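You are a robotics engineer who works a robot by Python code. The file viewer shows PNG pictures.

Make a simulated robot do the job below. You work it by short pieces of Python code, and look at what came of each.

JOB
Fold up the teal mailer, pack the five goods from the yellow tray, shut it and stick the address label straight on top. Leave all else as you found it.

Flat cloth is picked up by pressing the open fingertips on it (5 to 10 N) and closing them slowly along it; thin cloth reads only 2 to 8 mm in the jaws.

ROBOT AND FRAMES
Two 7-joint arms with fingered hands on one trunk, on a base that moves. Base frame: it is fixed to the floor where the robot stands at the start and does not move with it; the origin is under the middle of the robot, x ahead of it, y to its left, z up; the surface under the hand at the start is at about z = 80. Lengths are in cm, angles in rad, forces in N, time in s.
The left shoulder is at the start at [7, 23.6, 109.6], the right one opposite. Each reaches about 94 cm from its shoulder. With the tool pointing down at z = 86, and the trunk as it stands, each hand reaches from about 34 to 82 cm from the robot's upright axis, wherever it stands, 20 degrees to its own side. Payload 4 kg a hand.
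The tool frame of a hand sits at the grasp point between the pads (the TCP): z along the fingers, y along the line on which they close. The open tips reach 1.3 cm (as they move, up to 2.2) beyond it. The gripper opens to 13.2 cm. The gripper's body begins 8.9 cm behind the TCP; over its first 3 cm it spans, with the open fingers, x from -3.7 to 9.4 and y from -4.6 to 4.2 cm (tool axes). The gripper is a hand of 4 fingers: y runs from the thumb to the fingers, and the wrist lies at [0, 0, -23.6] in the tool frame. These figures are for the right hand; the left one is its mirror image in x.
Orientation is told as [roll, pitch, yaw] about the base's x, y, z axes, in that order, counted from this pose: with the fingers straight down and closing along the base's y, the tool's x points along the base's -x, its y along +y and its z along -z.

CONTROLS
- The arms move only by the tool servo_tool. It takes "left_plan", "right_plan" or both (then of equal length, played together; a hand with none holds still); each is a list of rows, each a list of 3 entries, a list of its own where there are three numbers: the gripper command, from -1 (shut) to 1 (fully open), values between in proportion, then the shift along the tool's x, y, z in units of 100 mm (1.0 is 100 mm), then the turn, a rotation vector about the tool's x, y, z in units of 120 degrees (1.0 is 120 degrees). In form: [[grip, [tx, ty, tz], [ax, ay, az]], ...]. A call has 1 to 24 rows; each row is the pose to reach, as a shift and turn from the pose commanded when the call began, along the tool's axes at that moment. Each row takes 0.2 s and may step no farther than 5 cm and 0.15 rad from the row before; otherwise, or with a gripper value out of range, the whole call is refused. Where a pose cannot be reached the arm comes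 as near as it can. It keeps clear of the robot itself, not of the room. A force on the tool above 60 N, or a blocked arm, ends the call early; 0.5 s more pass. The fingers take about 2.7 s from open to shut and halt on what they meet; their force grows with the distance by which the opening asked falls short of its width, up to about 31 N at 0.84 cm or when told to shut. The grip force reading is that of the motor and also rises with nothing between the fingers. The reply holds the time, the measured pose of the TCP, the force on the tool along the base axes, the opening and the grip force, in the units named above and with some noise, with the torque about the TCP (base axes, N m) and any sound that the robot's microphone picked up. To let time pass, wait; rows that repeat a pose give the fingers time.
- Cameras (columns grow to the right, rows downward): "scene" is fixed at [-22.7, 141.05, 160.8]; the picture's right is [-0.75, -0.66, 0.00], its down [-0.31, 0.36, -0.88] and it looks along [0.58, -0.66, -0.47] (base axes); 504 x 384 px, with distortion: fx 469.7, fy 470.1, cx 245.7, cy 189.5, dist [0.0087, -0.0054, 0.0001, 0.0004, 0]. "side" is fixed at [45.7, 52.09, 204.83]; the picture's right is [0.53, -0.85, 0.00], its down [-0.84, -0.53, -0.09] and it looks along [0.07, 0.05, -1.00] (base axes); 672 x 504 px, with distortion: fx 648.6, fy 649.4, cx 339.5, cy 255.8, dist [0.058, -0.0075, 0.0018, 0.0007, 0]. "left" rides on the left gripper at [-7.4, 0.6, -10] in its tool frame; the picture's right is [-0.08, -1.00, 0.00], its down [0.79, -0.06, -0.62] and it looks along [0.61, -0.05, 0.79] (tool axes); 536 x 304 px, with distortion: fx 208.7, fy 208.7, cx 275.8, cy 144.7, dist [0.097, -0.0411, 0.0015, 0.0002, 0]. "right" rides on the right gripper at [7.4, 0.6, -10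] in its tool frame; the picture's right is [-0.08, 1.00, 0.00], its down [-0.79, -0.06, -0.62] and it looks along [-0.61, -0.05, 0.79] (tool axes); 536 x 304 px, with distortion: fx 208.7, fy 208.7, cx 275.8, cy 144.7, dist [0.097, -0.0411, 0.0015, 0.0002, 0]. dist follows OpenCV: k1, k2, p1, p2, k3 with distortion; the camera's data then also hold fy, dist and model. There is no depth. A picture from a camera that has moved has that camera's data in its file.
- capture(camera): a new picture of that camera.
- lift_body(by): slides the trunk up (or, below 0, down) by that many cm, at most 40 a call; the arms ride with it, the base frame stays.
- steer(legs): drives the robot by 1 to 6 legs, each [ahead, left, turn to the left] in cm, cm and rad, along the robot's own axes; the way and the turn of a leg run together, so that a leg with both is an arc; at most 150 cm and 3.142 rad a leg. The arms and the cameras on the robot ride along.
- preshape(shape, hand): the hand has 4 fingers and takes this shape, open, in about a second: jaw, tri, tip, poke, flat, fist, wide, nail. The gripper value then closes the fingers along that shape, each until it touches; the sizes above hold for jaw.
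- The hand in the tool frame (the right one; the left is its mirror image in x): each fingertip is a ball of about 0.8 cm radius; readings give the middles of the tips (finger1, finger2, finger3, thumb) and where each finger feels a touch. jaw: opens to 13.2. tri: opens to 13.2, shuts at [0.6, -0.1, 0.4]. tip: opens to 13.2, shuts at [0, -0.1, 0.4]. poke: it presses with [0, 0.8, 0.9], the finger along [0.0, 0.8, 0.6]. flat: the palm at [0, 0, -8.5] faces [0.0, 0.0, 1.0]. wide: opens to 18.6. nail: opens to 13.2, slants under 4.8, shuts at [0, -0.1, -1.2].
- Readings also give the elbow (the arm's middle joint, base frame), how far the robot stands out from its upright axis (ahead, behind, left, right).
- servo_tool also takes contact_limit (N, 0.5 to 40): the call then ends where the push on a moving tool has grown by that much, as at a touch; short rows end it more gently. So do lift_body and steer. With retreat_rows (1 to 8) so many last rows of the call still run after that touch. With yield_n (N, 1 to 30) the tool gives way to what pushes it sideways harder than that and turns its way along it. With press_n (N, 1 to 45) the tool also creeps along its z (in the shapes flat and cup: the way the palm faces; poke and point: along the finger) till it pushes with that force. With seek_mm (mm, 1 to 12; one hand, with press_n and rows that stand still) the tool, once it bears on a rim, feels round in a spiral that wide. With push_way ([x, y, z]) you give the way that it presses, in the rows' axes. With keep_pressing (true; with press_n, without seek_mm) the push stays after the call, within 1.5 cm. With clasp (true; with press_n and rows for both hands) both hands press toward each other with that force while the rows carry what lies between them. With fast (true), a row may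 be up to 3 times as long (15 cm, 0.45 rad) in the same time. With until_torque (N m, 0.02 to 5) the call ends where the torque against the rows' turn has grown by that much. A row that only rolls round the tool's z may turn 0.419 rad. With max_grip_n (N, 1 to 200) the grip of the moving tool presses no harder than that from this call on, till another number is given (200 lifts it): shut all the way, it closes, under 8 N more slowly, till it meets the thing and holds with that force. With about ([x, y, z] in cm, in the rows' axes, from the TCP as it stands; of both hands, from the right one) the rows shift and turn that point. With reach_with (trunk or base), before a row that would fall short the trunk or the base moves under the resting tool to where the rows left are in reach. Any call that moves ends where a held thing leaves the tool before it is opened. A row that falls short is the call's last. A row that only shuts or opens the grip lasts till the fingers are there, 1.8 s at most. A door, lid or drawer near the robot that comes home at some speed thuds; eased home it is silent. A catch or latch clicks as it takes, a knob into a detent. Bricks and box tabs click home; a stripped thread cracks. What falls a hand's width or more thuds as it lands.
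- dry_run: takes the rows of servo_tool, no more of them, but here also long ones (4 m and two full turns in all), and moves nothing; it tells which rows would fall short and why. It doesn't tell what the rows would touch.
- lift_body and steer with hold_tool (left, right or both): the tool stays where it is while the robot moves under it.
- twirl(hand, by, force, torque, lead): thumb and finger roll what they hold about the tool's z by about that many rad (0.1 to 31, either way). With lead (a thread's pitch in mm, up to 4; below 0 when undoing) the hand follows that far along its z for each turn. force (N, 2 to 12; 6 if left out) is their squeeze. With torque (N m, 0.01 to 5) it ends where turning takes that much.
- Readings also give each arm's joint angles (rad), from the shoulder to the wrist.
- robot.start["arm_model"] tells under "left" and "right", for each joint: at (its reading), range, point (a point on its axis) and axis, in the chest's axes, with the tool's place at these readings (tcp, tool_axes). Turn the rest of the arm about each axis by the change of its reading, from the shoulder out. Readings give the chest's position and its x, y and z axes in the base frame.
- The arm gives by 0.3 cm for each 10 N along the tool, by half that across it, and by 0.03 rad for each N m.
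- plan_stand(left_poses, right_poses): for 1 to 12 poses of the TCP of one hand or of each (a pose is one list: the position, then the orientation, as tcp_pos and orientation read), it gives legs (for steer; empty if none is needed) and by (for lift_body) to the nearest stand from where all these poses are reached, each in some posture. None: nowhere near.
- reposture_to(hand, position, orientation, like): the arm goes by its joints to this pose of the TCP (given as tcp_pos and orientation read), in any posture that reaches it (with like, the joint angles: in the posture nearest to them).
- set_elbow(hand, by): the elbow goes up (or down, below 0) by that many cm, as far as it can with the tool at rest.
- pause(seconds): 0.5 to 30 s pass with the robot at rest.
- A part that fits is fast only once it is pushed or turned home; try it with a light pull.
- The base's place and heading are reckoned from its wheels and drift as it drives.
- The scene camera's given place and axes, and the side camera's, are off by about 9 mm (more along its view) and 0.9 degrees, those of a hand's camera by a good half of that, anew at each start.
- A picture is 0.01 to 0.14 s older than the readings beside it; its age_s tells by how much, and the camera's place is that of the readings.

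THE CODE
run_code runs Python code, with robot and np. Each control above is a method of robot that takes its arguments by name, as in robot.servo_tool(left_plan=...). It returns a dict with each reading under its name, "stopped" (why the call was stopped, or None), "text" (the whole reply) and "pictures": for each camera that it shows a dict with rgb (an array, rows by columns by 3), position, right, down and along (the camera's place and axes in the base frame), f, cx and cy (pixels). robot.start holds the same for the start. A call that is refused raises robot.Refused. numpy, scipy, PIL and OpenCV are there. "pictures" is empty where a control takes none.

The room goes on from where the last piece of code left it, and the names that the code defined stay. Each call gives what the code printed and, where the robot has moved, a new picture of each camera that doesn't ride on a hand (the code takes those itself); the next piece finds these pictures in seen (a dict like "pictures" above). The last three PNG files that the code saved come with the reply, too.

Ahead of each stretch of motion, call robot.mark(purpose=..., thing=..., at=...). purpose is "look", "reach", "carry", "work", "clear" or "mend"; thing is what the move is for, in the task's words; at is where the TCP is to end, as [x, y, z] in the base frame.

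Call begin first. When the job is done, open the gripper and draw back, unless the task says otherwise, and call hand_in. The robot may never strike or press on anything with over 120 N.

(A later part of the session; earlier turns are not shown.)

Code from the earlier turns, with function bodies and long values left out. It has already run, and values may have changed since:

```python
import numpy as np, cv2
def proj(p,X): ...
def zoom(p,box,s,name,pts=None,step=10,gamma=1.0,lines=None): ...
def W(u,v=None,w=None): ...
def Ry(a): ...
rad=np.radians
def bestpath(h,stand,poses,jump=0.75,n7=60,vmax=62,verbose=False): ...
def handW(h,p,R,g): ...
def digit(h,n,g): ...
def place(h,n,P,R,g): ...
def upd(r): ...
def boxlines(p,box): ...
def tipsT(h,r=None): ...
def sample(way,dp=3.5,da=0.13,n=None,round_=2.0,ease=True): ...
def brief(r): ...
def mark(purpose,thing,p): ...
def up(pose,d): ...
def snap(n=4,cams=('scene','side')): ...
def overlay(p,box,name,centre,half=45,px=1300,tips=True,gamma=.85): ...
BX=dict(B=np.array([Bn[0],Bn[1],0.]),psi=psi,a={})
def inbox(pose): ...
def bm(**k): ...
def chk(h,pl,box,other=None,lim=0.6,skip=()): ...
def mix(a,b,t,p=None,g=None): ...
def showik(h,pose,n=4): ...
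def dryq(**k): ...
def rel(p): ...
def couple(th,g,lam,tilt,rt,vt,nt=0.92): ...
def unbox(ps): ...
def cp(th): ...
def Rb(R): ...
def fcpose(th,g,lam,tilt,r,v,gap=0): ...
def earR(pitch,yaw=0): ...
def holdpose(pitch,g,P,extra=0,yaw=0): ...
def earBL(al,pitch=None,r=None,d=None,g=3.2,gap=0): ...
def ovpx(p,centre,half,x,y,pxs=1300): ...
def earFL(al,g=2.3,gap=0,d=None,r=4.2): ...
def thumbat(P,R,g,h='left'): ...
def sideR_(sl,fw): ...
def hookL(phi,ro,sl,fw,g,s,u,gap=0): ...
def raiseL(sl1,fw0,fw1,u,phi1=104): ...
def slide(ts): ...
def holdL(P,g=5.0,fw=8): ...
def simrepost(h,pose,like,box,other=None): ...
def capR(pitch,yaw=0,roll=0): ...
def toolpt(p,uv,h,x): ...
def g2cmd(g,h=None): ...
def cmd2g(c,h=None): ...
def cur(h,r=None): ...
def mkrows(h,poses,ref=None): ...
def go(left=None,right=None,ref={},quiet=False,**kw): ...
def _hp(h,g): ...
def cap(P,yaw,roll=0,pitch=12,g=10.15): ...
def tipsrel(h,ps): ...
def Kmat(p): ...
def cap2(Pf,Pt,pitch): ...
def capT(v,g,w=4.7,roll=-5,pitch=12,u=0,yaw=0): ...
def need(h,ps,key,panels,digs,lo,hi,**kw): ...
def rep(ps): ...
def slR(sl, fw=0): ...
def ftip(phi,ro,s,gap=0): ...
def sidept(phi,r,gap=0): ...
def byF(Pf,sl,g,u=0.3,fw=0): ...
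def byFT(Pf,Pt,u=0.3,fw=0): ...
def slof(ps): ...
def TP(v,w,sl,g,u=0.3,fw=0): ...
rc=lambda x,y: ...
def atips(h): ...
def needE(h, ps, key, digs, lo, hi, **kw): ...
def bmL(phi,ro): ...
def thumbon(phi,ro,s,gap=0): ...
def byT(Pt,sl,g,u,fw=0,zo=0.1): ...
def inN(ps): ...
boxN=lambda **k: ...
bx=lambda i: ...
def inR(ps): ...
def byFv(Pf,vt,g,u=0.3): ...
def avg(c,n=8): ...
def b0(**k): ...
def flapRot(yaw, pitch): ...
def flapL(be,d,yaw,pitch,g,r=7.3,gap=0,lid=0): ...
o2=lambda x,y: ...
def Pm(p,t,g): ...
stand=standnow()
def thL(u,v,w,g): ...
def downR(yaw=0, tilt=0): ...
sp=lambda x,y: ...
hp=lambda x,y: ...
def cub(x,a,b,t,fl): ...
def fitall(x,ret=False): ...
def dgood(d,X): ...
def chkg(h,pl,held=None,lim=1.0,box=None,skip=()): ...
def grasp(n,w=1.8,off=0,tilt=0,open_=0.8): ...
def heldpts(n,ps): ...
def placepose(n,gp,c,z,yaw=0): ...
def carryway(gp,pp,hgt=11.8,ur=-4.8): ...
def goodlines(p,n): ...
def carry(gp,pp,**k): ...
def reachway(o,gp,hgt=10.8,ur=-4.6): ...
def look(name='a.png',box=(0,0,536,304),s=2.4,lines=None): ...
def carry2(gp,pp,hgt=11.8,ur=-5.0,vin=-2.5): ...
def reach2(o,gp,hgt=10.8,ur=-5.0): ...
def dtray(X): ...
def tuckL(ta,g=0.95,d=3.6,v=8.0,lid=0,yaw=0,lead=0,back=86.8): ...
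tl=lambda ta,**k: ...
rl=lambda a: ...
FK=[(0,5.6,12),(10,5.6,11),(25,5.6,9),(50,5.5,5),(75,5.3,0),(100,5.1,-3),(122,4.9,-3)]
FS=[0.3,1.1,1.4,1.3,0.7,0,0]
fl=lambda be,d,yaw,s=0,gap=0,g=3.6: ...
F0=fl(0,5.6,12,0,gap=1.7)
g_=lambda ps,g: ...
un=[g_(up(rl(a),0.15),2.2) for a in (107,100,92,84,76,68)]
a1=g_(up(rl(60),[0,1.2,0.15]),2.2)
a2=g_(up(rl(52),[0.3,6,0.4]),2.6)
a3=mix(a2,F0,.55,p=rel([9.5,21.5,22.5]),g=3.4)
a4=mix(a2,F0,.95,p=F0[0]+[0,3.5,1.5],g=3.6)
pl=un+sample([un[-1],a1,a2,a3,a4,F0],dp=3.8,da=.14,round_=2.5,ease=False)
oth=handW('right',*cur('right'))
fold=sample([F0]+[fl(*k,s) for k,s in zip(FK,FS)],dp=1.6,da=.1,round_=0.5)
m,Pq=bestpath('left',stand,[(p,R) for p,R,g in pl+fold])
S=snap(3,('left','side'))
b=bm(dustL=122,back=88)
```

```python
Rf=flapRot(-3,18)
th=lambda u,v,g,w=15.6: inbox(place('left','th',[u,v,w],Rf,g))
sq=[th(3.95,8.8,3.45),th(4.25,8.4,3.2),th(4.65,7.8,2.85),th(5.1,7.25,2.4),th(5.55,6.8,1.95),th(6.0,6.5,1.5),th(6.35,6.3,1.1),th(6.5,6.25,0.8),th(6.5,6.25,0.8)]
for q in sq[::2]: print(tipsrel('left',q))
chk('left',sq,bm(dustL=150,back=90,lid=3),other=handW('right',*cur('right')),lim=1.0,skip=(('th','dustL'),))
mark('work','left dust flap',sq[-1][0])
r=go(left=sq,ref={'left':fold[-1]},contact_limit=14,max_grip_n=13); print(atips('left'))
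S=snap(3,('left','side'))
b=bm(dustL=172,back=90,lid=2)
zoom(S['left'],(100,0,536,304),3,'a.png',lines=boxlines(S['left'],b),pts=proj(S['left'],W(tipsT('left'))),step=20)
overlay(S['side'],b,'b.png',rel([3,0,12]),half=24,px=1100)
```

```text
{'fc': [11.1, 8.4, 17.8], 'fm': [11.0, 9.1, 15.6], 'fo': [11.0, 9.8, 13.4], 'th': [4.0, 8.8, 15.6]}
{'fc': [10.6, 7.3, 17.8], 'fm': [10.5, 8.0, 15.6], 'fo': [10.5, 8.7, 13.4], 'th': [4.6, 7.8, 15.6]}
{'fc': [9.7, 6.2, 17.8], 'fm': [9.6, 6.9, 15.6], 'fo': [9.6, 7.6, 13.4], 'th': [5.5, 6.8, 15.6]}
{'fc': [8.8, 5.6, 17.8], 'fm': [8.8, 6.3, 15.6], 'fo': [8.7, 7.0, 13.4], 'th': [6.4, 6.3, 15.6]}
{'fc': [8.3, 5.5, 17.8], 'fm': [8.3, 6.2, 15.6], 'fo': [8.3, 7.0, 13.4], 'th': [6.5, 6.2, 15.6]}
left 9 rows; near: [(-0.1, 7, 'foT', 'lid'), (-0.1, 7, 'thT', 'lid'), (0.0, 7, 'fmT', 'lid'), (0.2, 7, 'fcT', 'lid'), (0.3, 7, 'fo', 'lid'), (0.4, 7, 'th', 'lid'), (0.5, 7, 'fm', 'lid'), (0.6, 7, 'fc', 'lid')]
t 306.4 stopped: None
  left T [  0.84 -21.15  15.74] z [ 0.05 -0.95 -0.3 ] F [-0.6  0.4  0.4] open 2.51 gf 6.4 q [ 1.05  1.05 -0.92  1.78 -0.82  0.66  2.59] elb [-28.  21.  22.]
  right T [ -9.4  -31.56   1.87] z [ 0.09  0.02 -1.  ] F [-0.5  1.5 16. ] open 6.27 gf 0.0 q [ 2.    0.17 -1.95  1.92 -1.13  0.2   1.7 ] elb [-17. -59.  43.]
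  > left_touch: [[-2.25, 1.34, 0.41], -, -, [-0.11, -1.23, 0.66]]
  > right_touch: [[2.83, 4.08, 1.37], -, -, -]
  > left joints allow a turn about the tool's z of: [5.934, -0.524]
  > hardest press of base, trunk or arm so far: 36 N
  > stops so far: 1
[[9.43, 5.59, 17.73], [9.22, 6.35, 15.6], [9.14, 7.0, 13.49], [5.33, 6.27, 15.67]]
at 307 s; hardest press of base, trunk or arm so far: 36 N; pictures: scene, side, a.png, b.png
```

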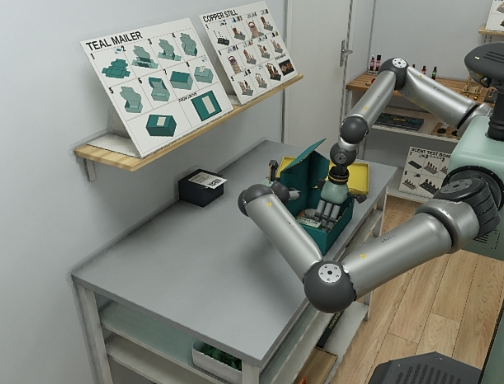

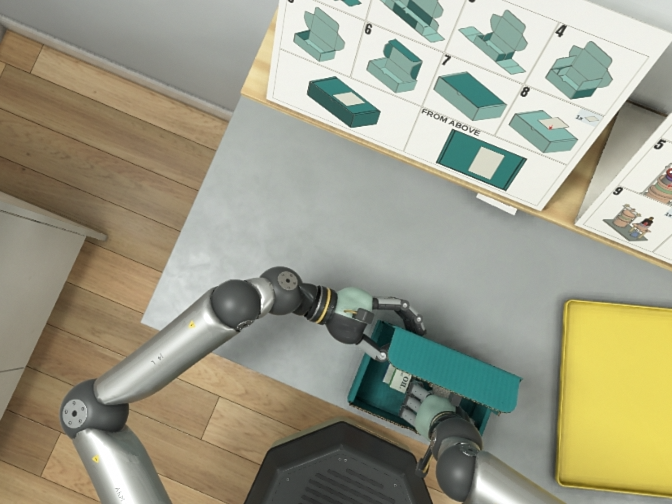

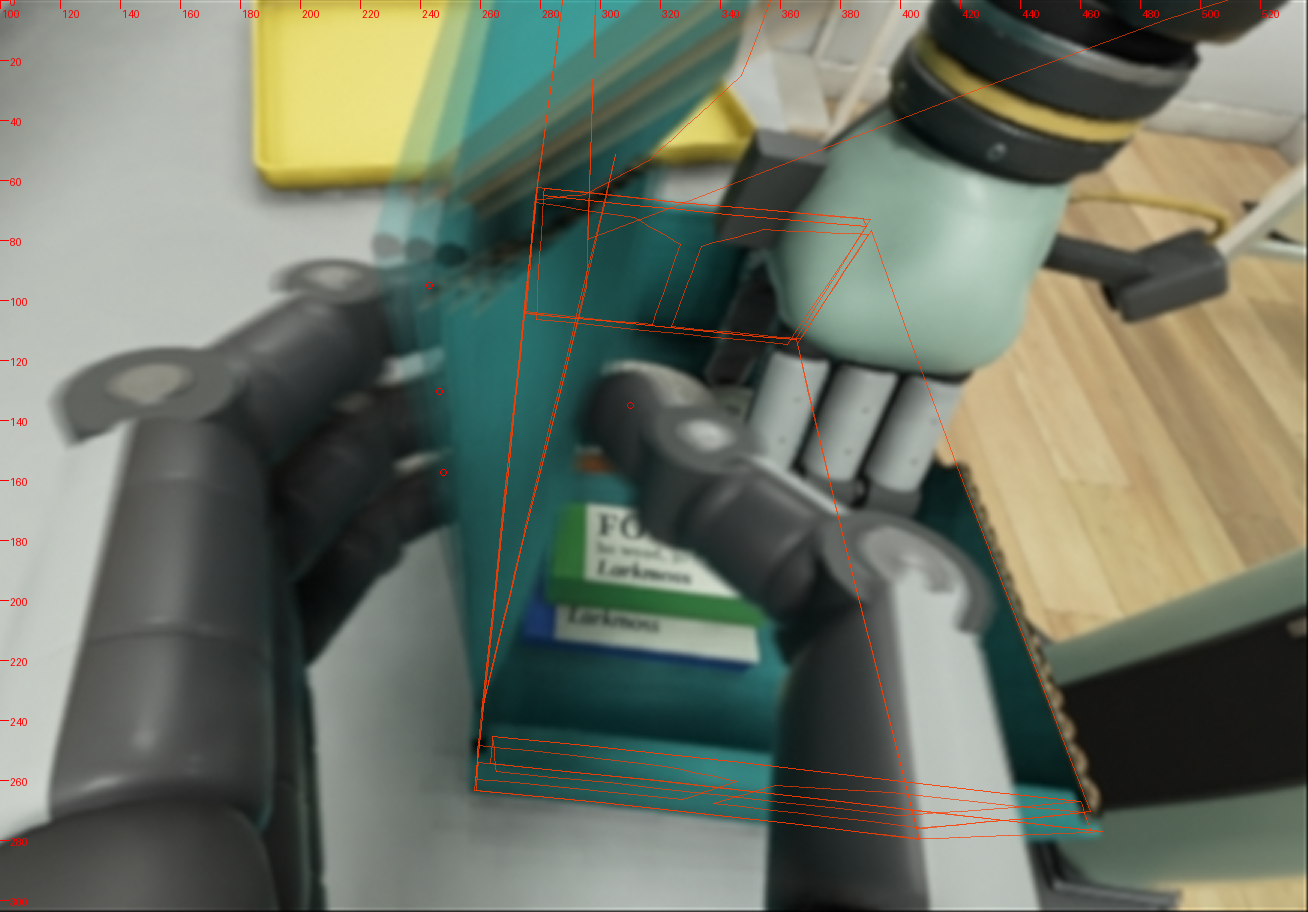

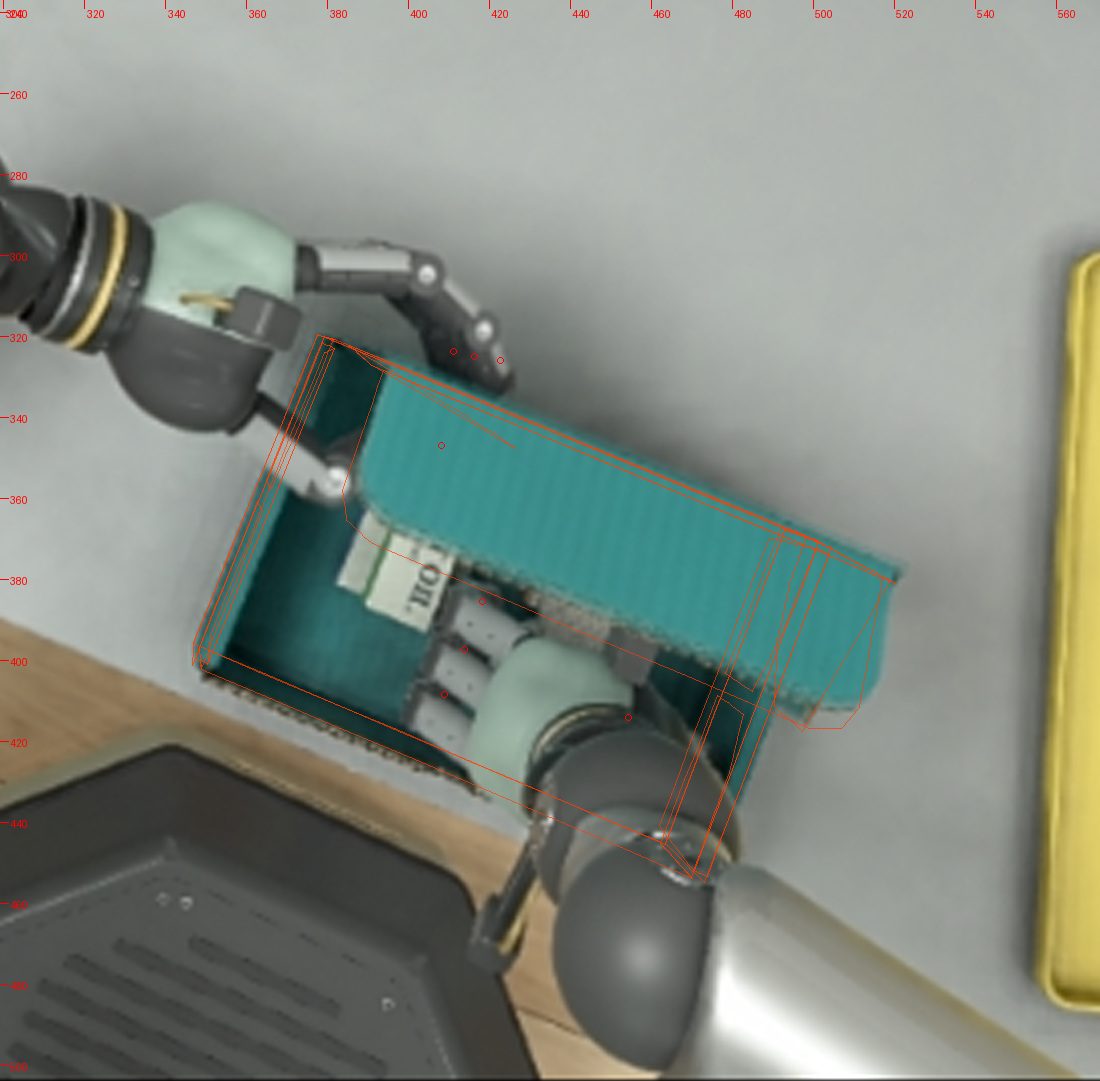

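```python
r=upd(robot.pause(seconds=0.8)); brief(r); print(atips('left'))
S=snap(1,('left','side'))
zoom(S['left'],(100,0,536,304),3,'a.png',lines=boxlines(S['left'],b),pts=proj(S['left'],W(tipsT('left'))),step=20)
```

```text
t 308.2 stopped: None
  left T [  0.88 -20.97  15.76] z [ 0.05 -0.95 -0.31] F [ 0.8  0.2 -0.3] open 1.12 gf 13.3 q [ 1.05  1.05 -0.92  1.78 -0.82  0.65  2.59] elb [-28.  21.  22.]
  right T [ -9.4  -31.55   1.88] z [ 0.09  0.02 -1.  ] F [-0.2  1.3 15.9] open 6.27 gf 0.2 q [ 2.    0.17 -1.95  1.92 -1.13  0.2   1.7 ] elb [-17. -59.  43.]
  > left_mean force: [1.34, 0.06, 0.11]
  > left_touch: [[-2.26, 0.46, 0.47], [0.06, 0.71, 0.38], [2.25, 0.61, 0.36], [-0.06, -0.32, 0.28]]
  > right_mean force: [-1.09, 1.72, 16.26]
  > right_touch: [[2.79, 4.08, 1.42], -, -, -]
  > hardest press of base, trunk or arm so far: 36 N
  > stops so far: 1
[[8.59, 5.82, 17.79], [8.55, 6.49, 15.69], [8.46, 7.29, 13.42], [6.37, 6.64, 15.58]]
at 308 s; hardest press of base, trunk or arm so far: 36 N; pictures: scene, side, a.png
```

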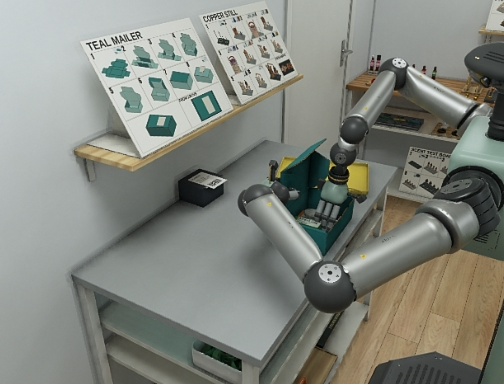

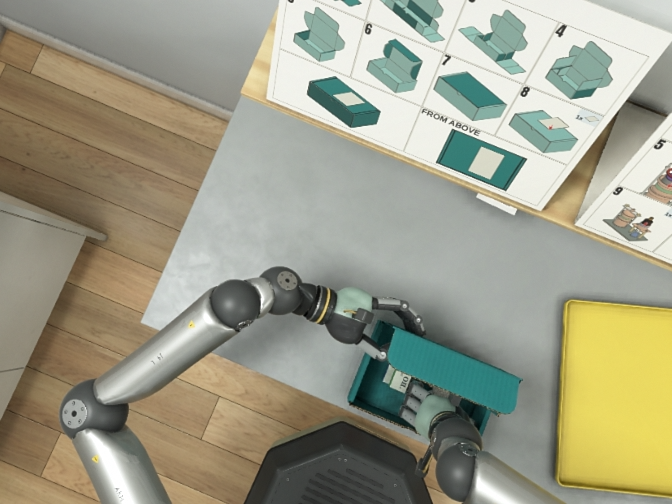

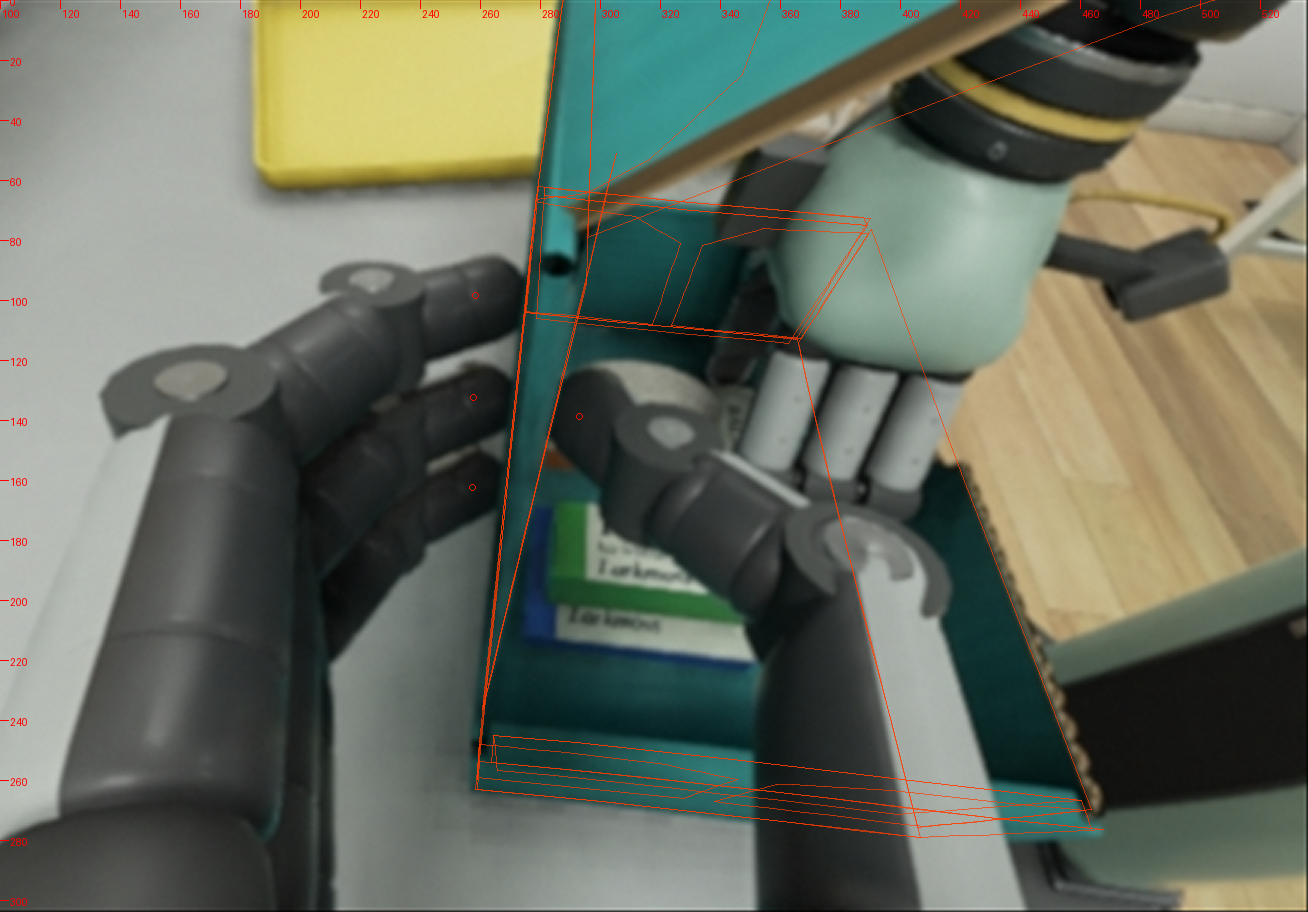

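```python
BX['a'].update(dustL=93,dustR=93,tuck=56)
def lidgeo(th,ta,back=88.5):
    Hh=np.array([7.75+7.8*np.cos(rad(back)),0.11+7.8*np.sin(rad(back))]); t_=rad(th); ph=rad(th+ta)
    l=np.array([-np.sin(t_),np.cos(t_)]); C=Hh+14.82*l
    return dict(H=Hh,C=C,l=l,nl=np.array([np.cos(t_),np.sin(t_)]),t=np.array([-np.sin(ph),np.cos(ph)]),n=np.array([np.cos(ph),np.sin(ph)]))
def bml(th,ta,back=88.5): return bm(back=back,lid=th+90-back,tuck=ta)
def Rcl(al,be,yaw=0): return Ry(-rad(al))@flapRot(yaw,be)
def thumbpose(th,ta,d,al,be,g,v=2.5,back=88.5,gap=0):
    G_=lidgeo(th,ta,back); P=G_['C']+d*G_['t']+(0.91+gap)*G_['n']
    return up(inbox(place('left','th',[P[0],v,P[1]],Rcl(al,be),g)),0.15)
def fgap(ps,th,back=88.5):
    G_=lidgeo(th,90,back); out=[]
    for k in ('fc','fm','fo'):
        X=unbox((ps[0]+ps[1]@digit('left',k,ps[2]),ps[1],0))[0]; Y=np.array([X[0],X[2]-0.15])-G_['C']; out.append((round(float(-Y@G_['l']),1),round(float(Y@G_['nl']-0.91),2)))
    return out
for be in (35,50,65,80):
    KEY=[(-3.2,56,5.0,-10),(3,72,4.85,-8),(15,80,4.65,-2),(30,87,4.45,8),(45,97,4.2,18),(56,106,4.0,26),(62,108,3.9,30),(69,108,3.8,32)]
    ps=[thumbpose(*k,be,3.3) for k in KEY]
    print(be,[fgap(p,k[0])[2] for p,k in zip(ps,KEY)])
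    end=[(rel([-5.5,3,9.5]),Rcl(a,be),3.3) for a in (15,0,-8)]
    w_=sample(ps+end,dp=2.5,da=.12,round_=.3)
    m,Pq=bestpath('left',stand,[(p,R) for p,R,g in w_],n7=100); print('  margin',m); 
    if m: print(Pq[::5].round(2))
for be in (25,32,40):
    for v in (9.3,10.2):
        cl=inR((np.array([0.1,v,1.05+2.3*np.cos(rad(be))]),flapRot(0,be),8.7)); print(be,v,tipsrel('right',cl))
        chk('right',[cl]*5,lambda i:bml(*[(0,56),(45,97),(62,108),(75,95),(90,88)][i]),lim=0.7)
    showik('right',cl,3)
```

```text
35 [(-0.8, 1.98), (0.8, 1.06), (2.1, 0.6), (3.2, 0.27), (4.4, -0.01), (5.3, -0.09), (5.6, -0.16), (6.0, -0.54)]
  margin 0.10021278114854504
[[ 1.63  0.8  -1.17  1.55 -1.25  0.72  2.76]
 [ 1.28  1.13 -0.97  2.22 -0.94  0.33  2.76]
 [ 0.52  0.99 -0.35  2.37 -1.11  0.06  2.45]
 [ 0.73  0.9  -0.5   2.13 -1.31  0.33  2.76]]
50 [(-1.2, 2.02), (0.5, 1.14), (1.8, 0.72), (2.8, 0.42), (4.1, 0.16), (5.0, 0.11), (5.3, 0.04), (5.6, -0.31)]
  margin None
65 [(-1.7, 2.08), (-0.0, 1.23), (1.3, 0.86), (2.4, 0.6), (3.6, 0.39), (4.5, 0.35), (4.8, 0.3), (5.2, -0.01)]
  margin None
80 [(-2.3, 2.15), (-0.6, 1.34), (0.8, 1.03), (1.9, 0.81), (3.1, 0.64), (4.1, 0.63), (4.4, 0.6), (4.8, 0.33)]
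  margin None
25 9.3 {'fc': [8.8, -8.6, 5.3], 'fm': [8.8, -9.6, 3.3], 'fo': [8.8, -10.5, 1.2], 'th': [-8.7, -9.8, 3.3]}
right 5 rows; near: [(-1.0, 0, 'fc', 'back'), (-1.0, 0, 'fc', 'innerR'), (-0.9, 0, 'fc', 'earBR'), (-0.9, 0, 'fc', 'sideR'), (-0.9, 0, 'fm', 'back'), (-0.9, 0, 'fm', 'earBR'), (-0.7, 0, 'fm', 'sideR'), (-0.7, 0, 'th', 'earFR'), (-0.7, 0, 'th', 'front'), (-0.6, 0, 'th', 'sideR')]
25 10.2 {'fc': [8.8, -9.5, 5.3], 'fm': [8.8, -10.5, 3.3], 'fo': [8.8, -11.4, 1.2], 'th': [-8.7, -10.7, 3.3]}
right 5 rows; near: [(-1.0, 0, 'fc', 'back'), (-0.9, 0, 'fc', 'earBR'), (-0.8, 0, 'fc', 'sideR'), (-0.6, 0, 'fm', 'back'), (-0.6, 0, 'fm', 'earBR'), (-0.5, 0, 'fm', 'sideR'), (-0.4, 0, 'fc', 'innerR'), (-0.4, 0, 'th', 'sideR'), (-0.3, 0, 'th', 'earFR'), (-0.3, 0, 'th', 'front')]
right [ -6.3 -38.    3.1] 13
     [ 0.62  0.71 -0.51  1.79 -1.29  0.3   2.24] [-32. -77.   9.] []
     [ 1.3   1.   -1.59  1.88 -0.5   0.55  2.55] [-30. -83.  24.] []
     [ 1.9   0.82 -2.51  1.89  0.2   0.58  2.85] [-26. -80.  36.] []
32 9.3 {'fc': [8.8, -8.3, 5.1], 'fm': [8.8, -9.6, 3.2], 'fo': [8.8, -10.8, 1.2], 'th': [-8.7, -9.7, 3.3]}
right 5 rows; near: [(-1.0, 0, 'fc', 'back'), (-0.9, 0, 'fc', 'earBR'), (-0.9, 0, 'fm', 'back'), (-0.9, 0, 'fm', 'sideR'), (-0.9, 4, 'fc', 'dustR'), (-0.8, 0, 'fc', 'innerR'), (-0.8, 0, 'fc', 'sideR'), (-0.8, 0, 'fm', 'earBR'), (-0.7, 0, 'th', 'earFR'), (-0.7, 0, 'th', 'front')]
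32 10.2 {'fc': [8.8, -9.2, 5.1], 'fm': [8.8, -10.5, 3.2], 'fo': [8.8, -11.7, 1.2], 'th': [-8.7, -10.6, 3.3]}
right 5 rows; near: [(-1.0, 0, 'fc', 'back'), (-0.9, 0, 'fc', 'sideR'), (-0.8, 0, 'fc', 'earBR'), (-0.7, 0, 'fc', 'innerR'), (-0.7, 0, 'fm', 'sideR'), (-0.6, 0, 'fm', 'back'), (-0.6, 0, 'fm', 'earBR'), (-0.4, 0, 'th', 'earFR'), (-0.4, 0, 'th', 'front'), (-0.4, 0, 'th', 'sideR')]
right [ -6.3 -38.    3. ] 12
     [ 0.66  0.64 -0.46  1.8  -1.44  0.17  2.29] [-30. -75.   9.] []
     [ 1.29  0.98 -1.48  1.9  -0.69  0.45  2.55] [-29. -83.  24.] []
     [ 1.96  0.8  -2.49  1.93  0.05  0.53  2.85] [-26. -79.  37.] []
40 9.3 {'fc': [8.8, -8.1, 4.8], 'fm': [8.8, -9.5, 3.0], 'fo': [8.8, -11.0, 1.2], 'th': [-8.7, -9.7, 3.1]}
right 5 rows; near: [(-1.1, 0, 'fc', 'spineR'), (-1.0, 0, 'fc', 'back'), (-1.0, 0, 'fc', 'sideR'), (-1.0, 0, 'fm', 'sideR'), (-1.0, 0, 'th', 'sideR'), (-0.9, 0, 'fm', 'back'), (-0.8, 0, 'fc', 'innerR'), (-0.8, 3, 'fc', 'dustR'), (-0.7, 0, 'fc', 'earBR'), (-0.7, 0, 'fm', 'earBR')]
40 10.2 {'fc': [8.8, -9.0, 4.8], 'fm': [8.8, -10.4, 3.0], 'fo': [8.8, -11.9, 1.2], 'th': [-8.7, -10.6, 3.1]}
right 5 rows; near: [(-1.1, 0, 'fc', 'sideR'), (-1.0, 0, 'fc', 'back'), (-1.0, 0, 'fc', 'innerR'), (-0.8, 0, 'fc', 'earBR'), (-0.8, 0, 'fm', 'sideR'), (-0.6, 0, 'fm', 'back'), (-0.6, 0, 'fm', 'earBR'), (-0.6, 0, 'th', 'sideR'), (-0.5, 0, 'fc', 'spineR'), (-0.5, 4, 'fc', 'dustR')]
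right [ -6.3 -38.    2.8] 11
     [ 0.78  0.67 -0.6   1.84 -1.44  0.11  2.39] [-28. -76.  12.] []
     [ 1.54  0.93 -1.73  1.93 -0.66  0.4   2.65] [-27. -82.  29.] []
     [ 2.06  0.72 -2.52  1.96 -0.03  0.47  2.9 ] [-25. -77.  41.] []
at 308 s; hardest press of base, trunk or arm so far: 36 N; pictures: none, as the robot has not moved
```

```python
from scipy.optimize import brentq
def closeplan(be,g,v,yaw=0,back=88.5,dl=0.4):
    def Rr(al): return Ry(-rad(al))@flapRot(yaw,be)
    def tp(th,ta,d,al,gap=0):
        G_=lidgeo(th,ta,back); P=G_['C']+d*G_['t']+(0.91+gap)*G_['n']
        return up(inbox(place('left','th',[P[0],v,P[1]],Rr(al),g)),0.15)
    K1=[(-3.2,56,5.0,None),(3,72,4.85,None),(15,80,4.65,None),(30,87,4.45,.9),(45,97,4.2,.6),(56,106,4.0,.4),(62,108,3.9,.25),(68,108,3.8,0.0)]
    out=[]
    for i,(th,ta,d,gp_) in enumerate(K1):
        d=d+dl
        al=(-10,-8,-4)[i] if gp_ is None else brentq(lambda a:fgap(tp(th,ta,d,a),th,back)[2][1]-gp_,-40,70)
        out.append((th,ta,al,tp(th,ta,d,al)))
    th,ta,al,ps=out[-1]; a0=fgap(ps,th,back)[2][0]; vf=tipsrel('left',ps)['fo'][1]
    for th,ta,da in ((71,100,12),(76,96,20),(83,92,24),(90,88,25)):
        G_=lidgeo(th,ta,back); P=G_['C']-a0*G_['l']+0.91*G_['nl']
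        out.append((th,ta,al-da,up(inbox(place('left','fo',[P[0],vf,P[1]],Rr(al-da),g)),0.15)))
    return out,a0
for be,v,yaw in ((20,6.5,0),(28,6,0),(28,6,8),(35,5,0),(35,5,8)):
    out,a0=closeplan(be,3.2,v,yaw); print('be',be,'v',v,'yaw',yaw,'a0',a0,'al',[round(o[2]) for o in out])
    chk('left',[o[3] for o in out],lambda i:bml(*out[i][:2]),lim=0.9,skip=(('thT','tuck'),('foT','lid')))
    w_=sample([o[3] for o in out],dp=2.5,da=.12,round_=.3); m,Pq=bestpath('left',stand,[(p,R) for p,R,g in w_],n7=100); print('  margin',m)
    if m and yaw==0 and be==28: print(Pq[::3].round(2))
for sl in (45,55):
    hd=inR(place('left','fm',[0,12.05,8.06+0.78],slR(sl),3.4)); print(sl,tipsrel('right',hd))
    chk('right',[hd]*5,lambda i:bml(*[(0,56),(45,97),(62,108),(75,95),(90,88)][i]),lim=0.7); showik('right',hd,3)
```

```text
Traceback (most recent call last):
  File "code216", line 19, in <module>
    out,a0=closeplan(be,3.2,v,yaw); print('be',be,'v',v,'yaw',yaw,'a0',a0,'al',[round(o[2]) for o in out])
           ~~~~~~~~~^^^^^^^^^^^^^^
  File "code216", line 11, in closeplan
    al=(-10,-8,-4)[i] if gp_ is None else brentq(lambda a:fgap(tp(th,ta,d,a),th,back)[2][1]-gp_,-40,70)
                                          ~~~~~~^^^^^^^^^^^^^^^^^^^^^^^^^^^^^^^^^^^^^^^^^^^^^^^^^^^^^^^
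ValueError: f(a) and f(b) must have different signs
at 308 s; hardest press of base, trunk or arm so far: 36 N; pictures: none, as the robot has not moved
```

```python
def closeplan(be,g,v,yaw=0,back=88.5,dl=0.4):
    def Rr(al): return Ry(-rad(al))@flapRot(yaw,be)
    def tp(th,ta,d,al,gap=0):
        G_=lidgeo(th,ta,back); P=G_['C']+d*G_['t']+(0.91+gap)*G_['n']
        return up(inbox(place('left','th',[P[0],v,P[1]],Rr(al),g)),0.15)
    K1=[(-3.2,56,5.0,None),(3,72,4.85,None),(15,80,4.65,None),(30,87,4.45,.6),(45,97,4.2,.5),(56,106,4.0,.4),(62,108,3.9,.25),(68,108,3.8,0.0)]
    out=[]
    for i,(th,ta,d,gp_) in enumerate(K1):
        d=d+dl
        if gp_ is None: al=(-10,-8,-4)[i]
        else:
            als=np.arange(-20,60,.5); gs=np.array([fgap(tp(th,ta,d,a),th,back)[2][1] for a in als]); k=np.where(gs>=gp_)[0]; al=als[k[-1]] if len(k) else als[gs.argmax()]
        out.append((th,ta,al,tp(th,ta,d,al)))
    th,ta,al,ps=out[-1]; a0=fgap(ps,th,back)[2][0]; vf=tipsrel('left',ps)['fo'][1]
    for th,ta,da in ((71,100,10),(76,96,16),(83,92,18),(90,88,18)):
        G_=lidgeo(th,ta,back); P=G_['C']-a0*G_['l']+0.91*G_['nl']
        out.append((th,ta,al-da,up(inbox(place('left','fo',[P[0],vf,P[1]],Rr(al-da),g)),0.15)))
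    return out,a0
for be,v,yaw in ((20,6.5,0),(28,6,0),(28,6,8),(35,5,0),(35,5,8)):
    out,a0=closeplan(be,3.5,v,yaw); print('be',be,'v',v,'yaw',yaw,'a0',a0,'al',[round(o[2]) for o in out],[fgap(o[3],o[0])[2] for o in out[:8]])
    chk('left',[o[3] for o in out],lambda i:bml(*out[i][:2]),lim=0.9,skip=(('thT','tuck'),('foT','lid')))
    w_=sample([o[3] for o in out],dp=2.5,da=.12,round_=.3); m,Pq=bestpath('left',stand,[(p,R) for p,R,g in w_],n7=100); print('  margin',m)
    if m and yaw==0 and be==28: print(Pq[::3].round(2))
for sl in (45,55):
    hd=inR(place('left','fm',[0,12.05,8.06+0.78],slR(sl),3.4)); print(sl,tipsrel('right',hd))
    chk('right',[hd]*5,lambda i:bml(*[(0,56),(45,97),(62,108),(75,95),(90,88)][i]),lim=0.7); showik('right',hd,3)
```

```text
be 20 v 6.5 yaw 0 a0 3.7 al [-10, -8, -4, 60, 60, 60, 60, 60, 50, 44, 42, 42] [(-0.7, 2.01), (1.0, 1.03), (2.6, 0.37), (-2.8, 1.64), (-0.0, 1.93), (2.1, 1.93), (3.0, 1.82), (3.7, 1.61)]
left 12 rows; near: [(-0.0, 3, 'th', 'tuck'), (0.2, 7, 'th', 'front'), (0.2, 8, 'thT', 'front'), (0.5, 8, 'fo', 'lid'), (0.9, 7, 'th', 'sideL')]
  margin 0.1368803973303146
be 28 v 6 yaw 0 a0 3.6 al [-10, -8, -4, 60, 60, 60, 60, 60, 50, 44, 42, 42] [(-0.9, 2.03), (0.9, 1.05), (2.5, 0.41), (-2.9, 1.58), (-0.1, 1.9), (2.0, 1.92), (2.9, 1.82), (3.6, 1.63)]
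left 12 rows; near: [(0.1, 3, 'th', 'tuck'), (0.2, 8, 'thT', 'front'), (0.4, 7, 'th', 'front'), (0.5, 8, 'fo', 'lid'), (0.9, 8, 'fmT', 'lid')]
  margin 0.023813355970166858
[[ 1.56  0.94 -1.16  1.6  -1.13  0.81  2.76]
 [ 1.29  1.08 -0.9   1.93 -1.04  0.64  2.76]
 [ 1.08  1.19 -0.71  2.15 -0.91  0.45  2.58]
 [ 0.57  1.02 -0.09  2.31 -1.08  0.24  2.27]
 [ 0.22  1.19  0.03  2.46 -0.7   0.15  1.97]
 [-0.13  1.09  0.14  2.48 -0.67  0.11  1.73]
 [-0.11  0.97  0.15  2.46 -0.9   0.12  1.85]]
be 28 v 6 yaw 8 a0 3.6 al [-10, -8, -4, 60, 60, 60, 60, 60, 50, 44, 42, 42] [(-0.9, 2.09), (0.9, 1.12), (2.6, 0.47), (-2.9, 1.64), (-0.2, 1.97), (2.0, 1.99), (2.9, 1.89), (3.6, 1.7)]
left 12 rows; near: [(0.2, 0, 'th', 'tuck'), (0.2, 8, 'thT', 'front'), (0.5, 7, 'th', 'front'), (0.6, 8, 'fo', 'lid'), (0.7, 8, 'fmT', 'lid')]
  margin 0.046198910136018075
be 35 v 5 yaw 0 a0 3.4 al [-10, -8, -4, 60, 60, 60, 60, 60, 50, 44, 42, 42] [(-1.0, 2.04), (0.8, 1.08), (2.4, 0.45), (-3.0, 1.52), (-0.3, 1.87), (1.8, 1.91), (2.7, 1.83), (3.4, 1.65)]
left 12 rows; near: [(0.2, 0, 'th', 'tuck'), (0.3, 8, 'thT', 'front'), (0.5, 7, 'th', 'front'), (0.6, 8, 'fo', 'lid'), (0.8, 8, 'fmT', 'lid')]
  margin None
be 35 v 5 yaw 8 a0 3.4 al [-10, -8, -4, 60, 60, 60, 60, 60, 50, 44, 42, 42] [(-1.0, 2.14), (0.8, 1.18), (2.4, 0.55), (-3.1, 1.61), (-0.3, 1.97), (1.8, 2.02), (2.7, 1.93), (3.4, 1.75)]
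left 12 rows; near: [(0.2, 0, 'th', 'tuck'), (0.3, 8, 'thT', 'front'), (0.6, 7, 'th', 'front'), (0.6, 8, 'fo', 'lid'), (0.7, 8, 'fmT', 'lid')]
  margin None
45 {'fc': [-2.3, -12.0, 8.8], 'fm': [0.0, -12.0, 8.8], 'fo': [2.3, -12.0, 8.8], 'th': [0.0, -17.1, 4.0]}
right 5 rows; near: [(-0.0, 0, 'fcT', 'sideR'), (-0.0, 0, 'fcT', 'spineR'), (-0.0, 0, 'fmT', 'sideR'), (-0.0, 0, 'fmT', 'spineR'), (-0.0, 0, 'foT', 'sideR'), (-0.0, 0, 'foT', 'spineR'), (0.2, 0, 'fcT', 'innerR'), (0.2, 0, 'fmT', 'innerR'), (0.2, 0, 'foT', 'innerR'), (0.4, 3, 'fmT', 'dustR')]
right [ -6.4 -42.6   6.8] 8
     [ 1.09  0.89 -0.9   1.9  -1.32  0.31  0.93] [-29. -81.  21.] []
     [ 1.67  1.   -1.71  1.96 -0.82  0.47  1.08] [-29. -83.  31.] []
     [ 2.19  0.83 -2.47  1.99 -0.27  0.56  1.29] [-29. -80.  42.] []
55 {'fc': [-2.3, -12.0, 8.8], 'fm': [0.0, -12.0, 8.8], 'fo': [2.3, -12.0, 8.8], 'th': [0.0, -16.1, 3.2]}
right 5 rows; near: [(-0.0, 0, 'fcT', 'sideR'), (-0.0, 0, 'fcT', 'spineR'), (-0.0, 0, 'fmT', 'sideR'), (-0.0, 0, 'fmT', 'spineR'), (-0.0, 0, 'foT', 'sideR'), (-0.0, 0, 'foT', 'spineR'), (0.2, 0, 'fcT', 'innerR'), (0.2, 0, 'fmT', 'innerR'), (0.2, 0, 'foT', 'innerR'), (0.4, 3, 'fmT', 'dustR')]
right [ -6.4 -42.2   6.3] 10
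     [ 0.76  0.76 -0.49  1.84 -1.46  0.27  0.78] [-30. -78.  13.] []
     [ 1.37  1.06 -1.45  1.92 -0.8   0.52  0.98] [-31. -84.  26.] []
     [ 2.07  0.92 -2.44  1.96 -0.15  0.61  1.24] [-30. -82.  39.] []
at 308 s; hardest press of base, trunk or arm so far: 36 N; pictures: none, as the robot has not moved
```

```python
def closeplan(be,g,v,yaw=0,back=88.5,dl=0.3,das=(12,20,24,25)):
    def Rr(al): return Ry(-rad(al))@flapRot(yaw,be)
    def tp(th,ta,d,al,gap=0):
        G_=lidgeo(th,ta,back); P=G_['C']+d*G_['t']+(0.91+gap)*G_['n']
        return up(inbox(place('left','th',[P[0],v,P[1]],Rr(al),g)),0.15)
    K1=[(-3.2,56,5.0,None),(3,72,4.85,None),(15,80,4.65,None),(30,87,4.45,.5),(45,97,4.2,.45),(56,106,4.0,.35),(62,108,3.9,.2),(68,108,3.8,0.0)]
    out=[]
    for i,(th,ta,d,gp_) in enumerate(K1):
        d=d+dl
        if gp_ is None: al=(-8,-6,-1)[i]
        else:
            als=np.arange(-10,55,.5); gs=np.array([fgap(tp(th,ta,d,a),th,back)[2][1] for a in als]); al=als[np.where(gs>=gp_)[0][0]]
        out.append((th,ta,al,tp(th,ta,d,al)))
    th,ta,al,ps=out[-1]; a0=fgap(ps,th,back)[2][0]; vf=tipsrel('left',ps)['fo'][1]
    for (th,ta),da in zip(((70.5,100),(76,96),(83,92),(90,88)),das):
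        G_=lidgeo(th,ta,back); P=G_['C']-a0*G_['l']+0.91*G_['nl']
        out.append((th,ta,al-da,up(inbox(place('left','fo',[P[0],vf,P[1]],Rr(al-da),g)),0.15)))
    return out,a0
for be,v,yaw,g in ((20,6.5,0,3.2),(20,6.5,8,3.2),(28,6,0,3.2),(28,6,8,3.2),(28,6,8,3.6),(35,5,8,3.2)):
    out,a0=closeplan(be,g,v,yaw); print('be',be,'v',v,'yaw',yaw,'g',g,'a0',a0,'al',[round(o[2]) for o in out],[fgap(o[3],o[0])[2] for o in out[:8]])
    chk('left',[o[3] for o in out],lambda i:bml(*out[i][:2]),lim=0.9,skip=(('thT','tuck'),('foT','lid')))
    w_=sample([o[3] for o in out],dp=2.5,da=.12,round_=.3); m,Pq=bestpath('left',stand,[(p,R) for p,R,g in w_],n7=100); print('  margin',m)
    if m and yaw==8 and be==28 and g==3.2: print(Pq[::3].round(2))
```

```text
be 20 v 6.5 yaw 0 g 3.2 a0 5.1 al [-8, -6, -1, 20, 32, 39, 42, 44, 32, 24, 20, 18] [(-1.0, 1.6), (0.7, 0.65), (2.2, 0.11), (2.2, 0.51), (3.3, 0.45), (4.3, 0.38), (4.8, 0.23), (5.1, 0.0)]
left 12 rows; near: [(-0.0, 0, 'th', 'tuck'), (0.4, 11, 'fo', 'lid'), (0.6, 7, 'th', 'front'), (0.6, 11, 'thT', 'front'), (0.7, 2, 'fmT', 'lid'), (0.7, 2, 'fmT', 'tuck'), (0.8, 1, 'foT', 'tuck'), (0.9, 10, 'thT', 'lid')]
  margin 0.21029008932773585
be 20 v 6.5 yaw 8 g 3.2 a0 5.1 al [-8, -6, -1, 20, 32, 38, 41, 44, 32, 24, 20, 18] [(-1.0, 1.63), (0.7, 0.68), (2.2, 0.14), (2.2, 0.52), (3.3, 0.45), (4.4, 0.37), (4.9, 0.22), (5.1, 0.03)]
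left 12 rows; near: [(0.1, 0, 'th', 'tuck'), (0.5, 10, 'fo', 'lid'), (0.7, 2, 'fmT', 'lid'), (0.7, 2, 'fmT', 'tuck'), (0.7, 7, 'th', 'front'), (0.7, 11, 'thT', 'front'), (0.8, 1, 'foT', 'tuck')]
  margin 0.2649556052259443
be 28 v 6 yaw 0 g 3.2 a0 5.1 al [-8, -6, -1, 20, 32, 38, 41, 43, 31, 23, 19, 18] [(-1.1, 1.61), (0.6, 0.67), (2.1, 0.14), (2.1, 0.5), (3.2, 0.45), (4.3, 0.38), (4.7, 0.23), (5.1, 0.01)]
left 12 rows; near: [(0.1, 0, 'th', 'tuck'), (0.5, 10, 'fo', 'lid'), (0.6, 11, 'thT', 'front'), (0.7, 1, 'foT', 'tuck'), (0.7, 2, 'fmT', 'lid'), (0.7, 2, 'fmT', 'tuck'), (0.8, 7, 'th', 'front'), (0.9, 10, 'thT', 'lid')]
  margin 0.11179099969103025
be 28 v 6 yaw 8 g 3.2 a0 5.2 al [-8, -6, -1, 18, 30, 38, 40, 42, 30, 22, 18, 17] [(-1.1, 1.68), (0.6, 0.74), (2.1, 0.22), (2.2, 0.52), (3.3, 0.45), (4.4, 0.38), (4.9, 0.22), (5.2, -0.0)]
left 12 rows; near: [(0.2, 0, 'th', 'tuck'), (0.5, 11, 'fo', 'lid'), (0.6, 11, 'thT', 'front'), (0.7, 2, 'fmT', 'lid'), (0.7, 2, 'fmT', 'tuck'), (0.8, 1, 'foT', 'tuck'), (0.8, 10, 'thT', 'lid'), (0.9, 7, 'th', 'front')]
  margin 0.17255083104195376
[[ 1.73  0.89 -1.42  1.51 -1.05  0.99  2.64]
 [ 1.49  1.08 -1.17  1.87 -0.97  0.76  2.64]
 [ 0.92  1.1  -0.54  2.15 -1.08  0.46  2.39]
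 [ 0.36  1.09 -0.18  2.34 -0.99  0.23  2.03]
 [ 0.46  0.98 -0.18  2.25 -1.21  0.31  2.21]]
be 28 v 6 yaw 8 g 3.6 a0 6.2 al [-8, -6, -1, 8, 21, 28, 32, 35, 23, 15, 11, 10] [(-1.0, 2.47), (0.8, 1.52), (2.3, 0.98), (3.6, 0.5), (4.6, 0.49), (5.6, 0.37), (6.0, 0.24), (6.2, 0.04)]
left 12 rows; near: [(0.2, 0, 'th', 'tuck'), (0.5, 10, 'fo', 'lid'), (0.7, 9, 'thT', 'lid')]
  margin 0.23694053334122947
be 35 v 5 yaw 8 g 3.2 a0 5.2 al [-8, -6, -1, 18, 30, 36, 39, 41, 29, 21, 17, 16] [(-1.2, 1.73), (0.5, 0.79), (2.0, 0.29), (2.2, 0.52), (3.3, 0.46), (4.4, 0.35), (4.8, 0.23), (5.2, 0.0)]
left 12 rows; near: [(0.2, 0, 'th', 'tuck'), (0.6, 10, 'fo', 'lid'), (0.6, 11, 'thT', 'front'), (0.7, 2, 'fmT', 'lid'), (0.7, 2, 'fmT', 'tuck'), (0.8, 1, 'foT', 'tuck'), (0.8, 10, 'thT', 'lid')]
  margin 0.10225166254373563
at 308 s; hardest press of base, trunk or arm so far: 36 N; pictures: none, as the robot has not moved
```

```python
CP,a0=closeplan(28,3.6,6.0,8)
c0=cur('left'); o=(c0[0],c0[1],3.6)
rl_=[o,o]+[up(o,[0,dv,0]) for dv in (0.3,0.8,1.4,2.0,2.7)]+[fl(110,5.0,-3,0),fl(96,5.1,-2,0),fl(82,5.3,0,0,gap=0.3)]
rl_[-1]=up(rl_[-1],0.7)
for q in rl_: print(tipsrel('left',q)['th'],end='')
mark('clear','left dust flap',rl_[-1][0])
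r=go(left=rl_); print(atips('left'))
S=snap(3,('left','side'))
b=bm()
zoom(S['left'],(100,0,536,304),3,'a.png',lines=boxlines(S['left'],b),pts=proj(S['left'],W(tipsT('left'))),step=20)
overlay(S['side'],b,'b.png',rel([3,0,12]),half=24,px=1100)
```

```text
[3.5, 6.3, 15.6][3.5, 6.3, 15.6][3.5, 6.6, 15.6][3.5, 7.1, 15.6][3.5, 7.7, 15.6][3.5, 8.3, 15.6][3.5, 9.0, 15.6][3.3, 9.9, 15.6][3.1, 11.1, 15.6][3.2, 12.7, 16.3]t 312.6 stopped: None
  left T [  0.59 -14.98  16.39] z [ 0.01 -0.95 -0.31] F [-0.3 -0.5 -0.2] open 5.54 gf 0.1 q [ 1.1   1.13 -0.94  1.68 -0.94  0.83  2.46] elb [-30.  22.  24.]
  right T [ -9.4  -31.55   1.86] z [ 0.09  0.02 -1.  ] F [-0.2  2.1 15.6] open 6.27 gf 0.1 q [ 2.    0.17 -1.95  1.92 -1.13  0.2   1.7 ] elb [-17. -59.  43.]
  > right_touch: [[2.8, 4.14, 1.45], -, -, -]
  > left joints allow a turn about the tool's z of: [5.76, -0.698]
  > hardest press of base, trunk or arm so far: 36 N
  > stops so far: 1
[[10.62, 11.81, 18.39], [10.52, 12.48, 16.22], [10.51, 13.13, 14.07], [3.36, 12.45, 16.31]]
at 313 s; hardest press of base, trunk or arm so far: 36 N; pictures: scene, side, a.png, b.png
```

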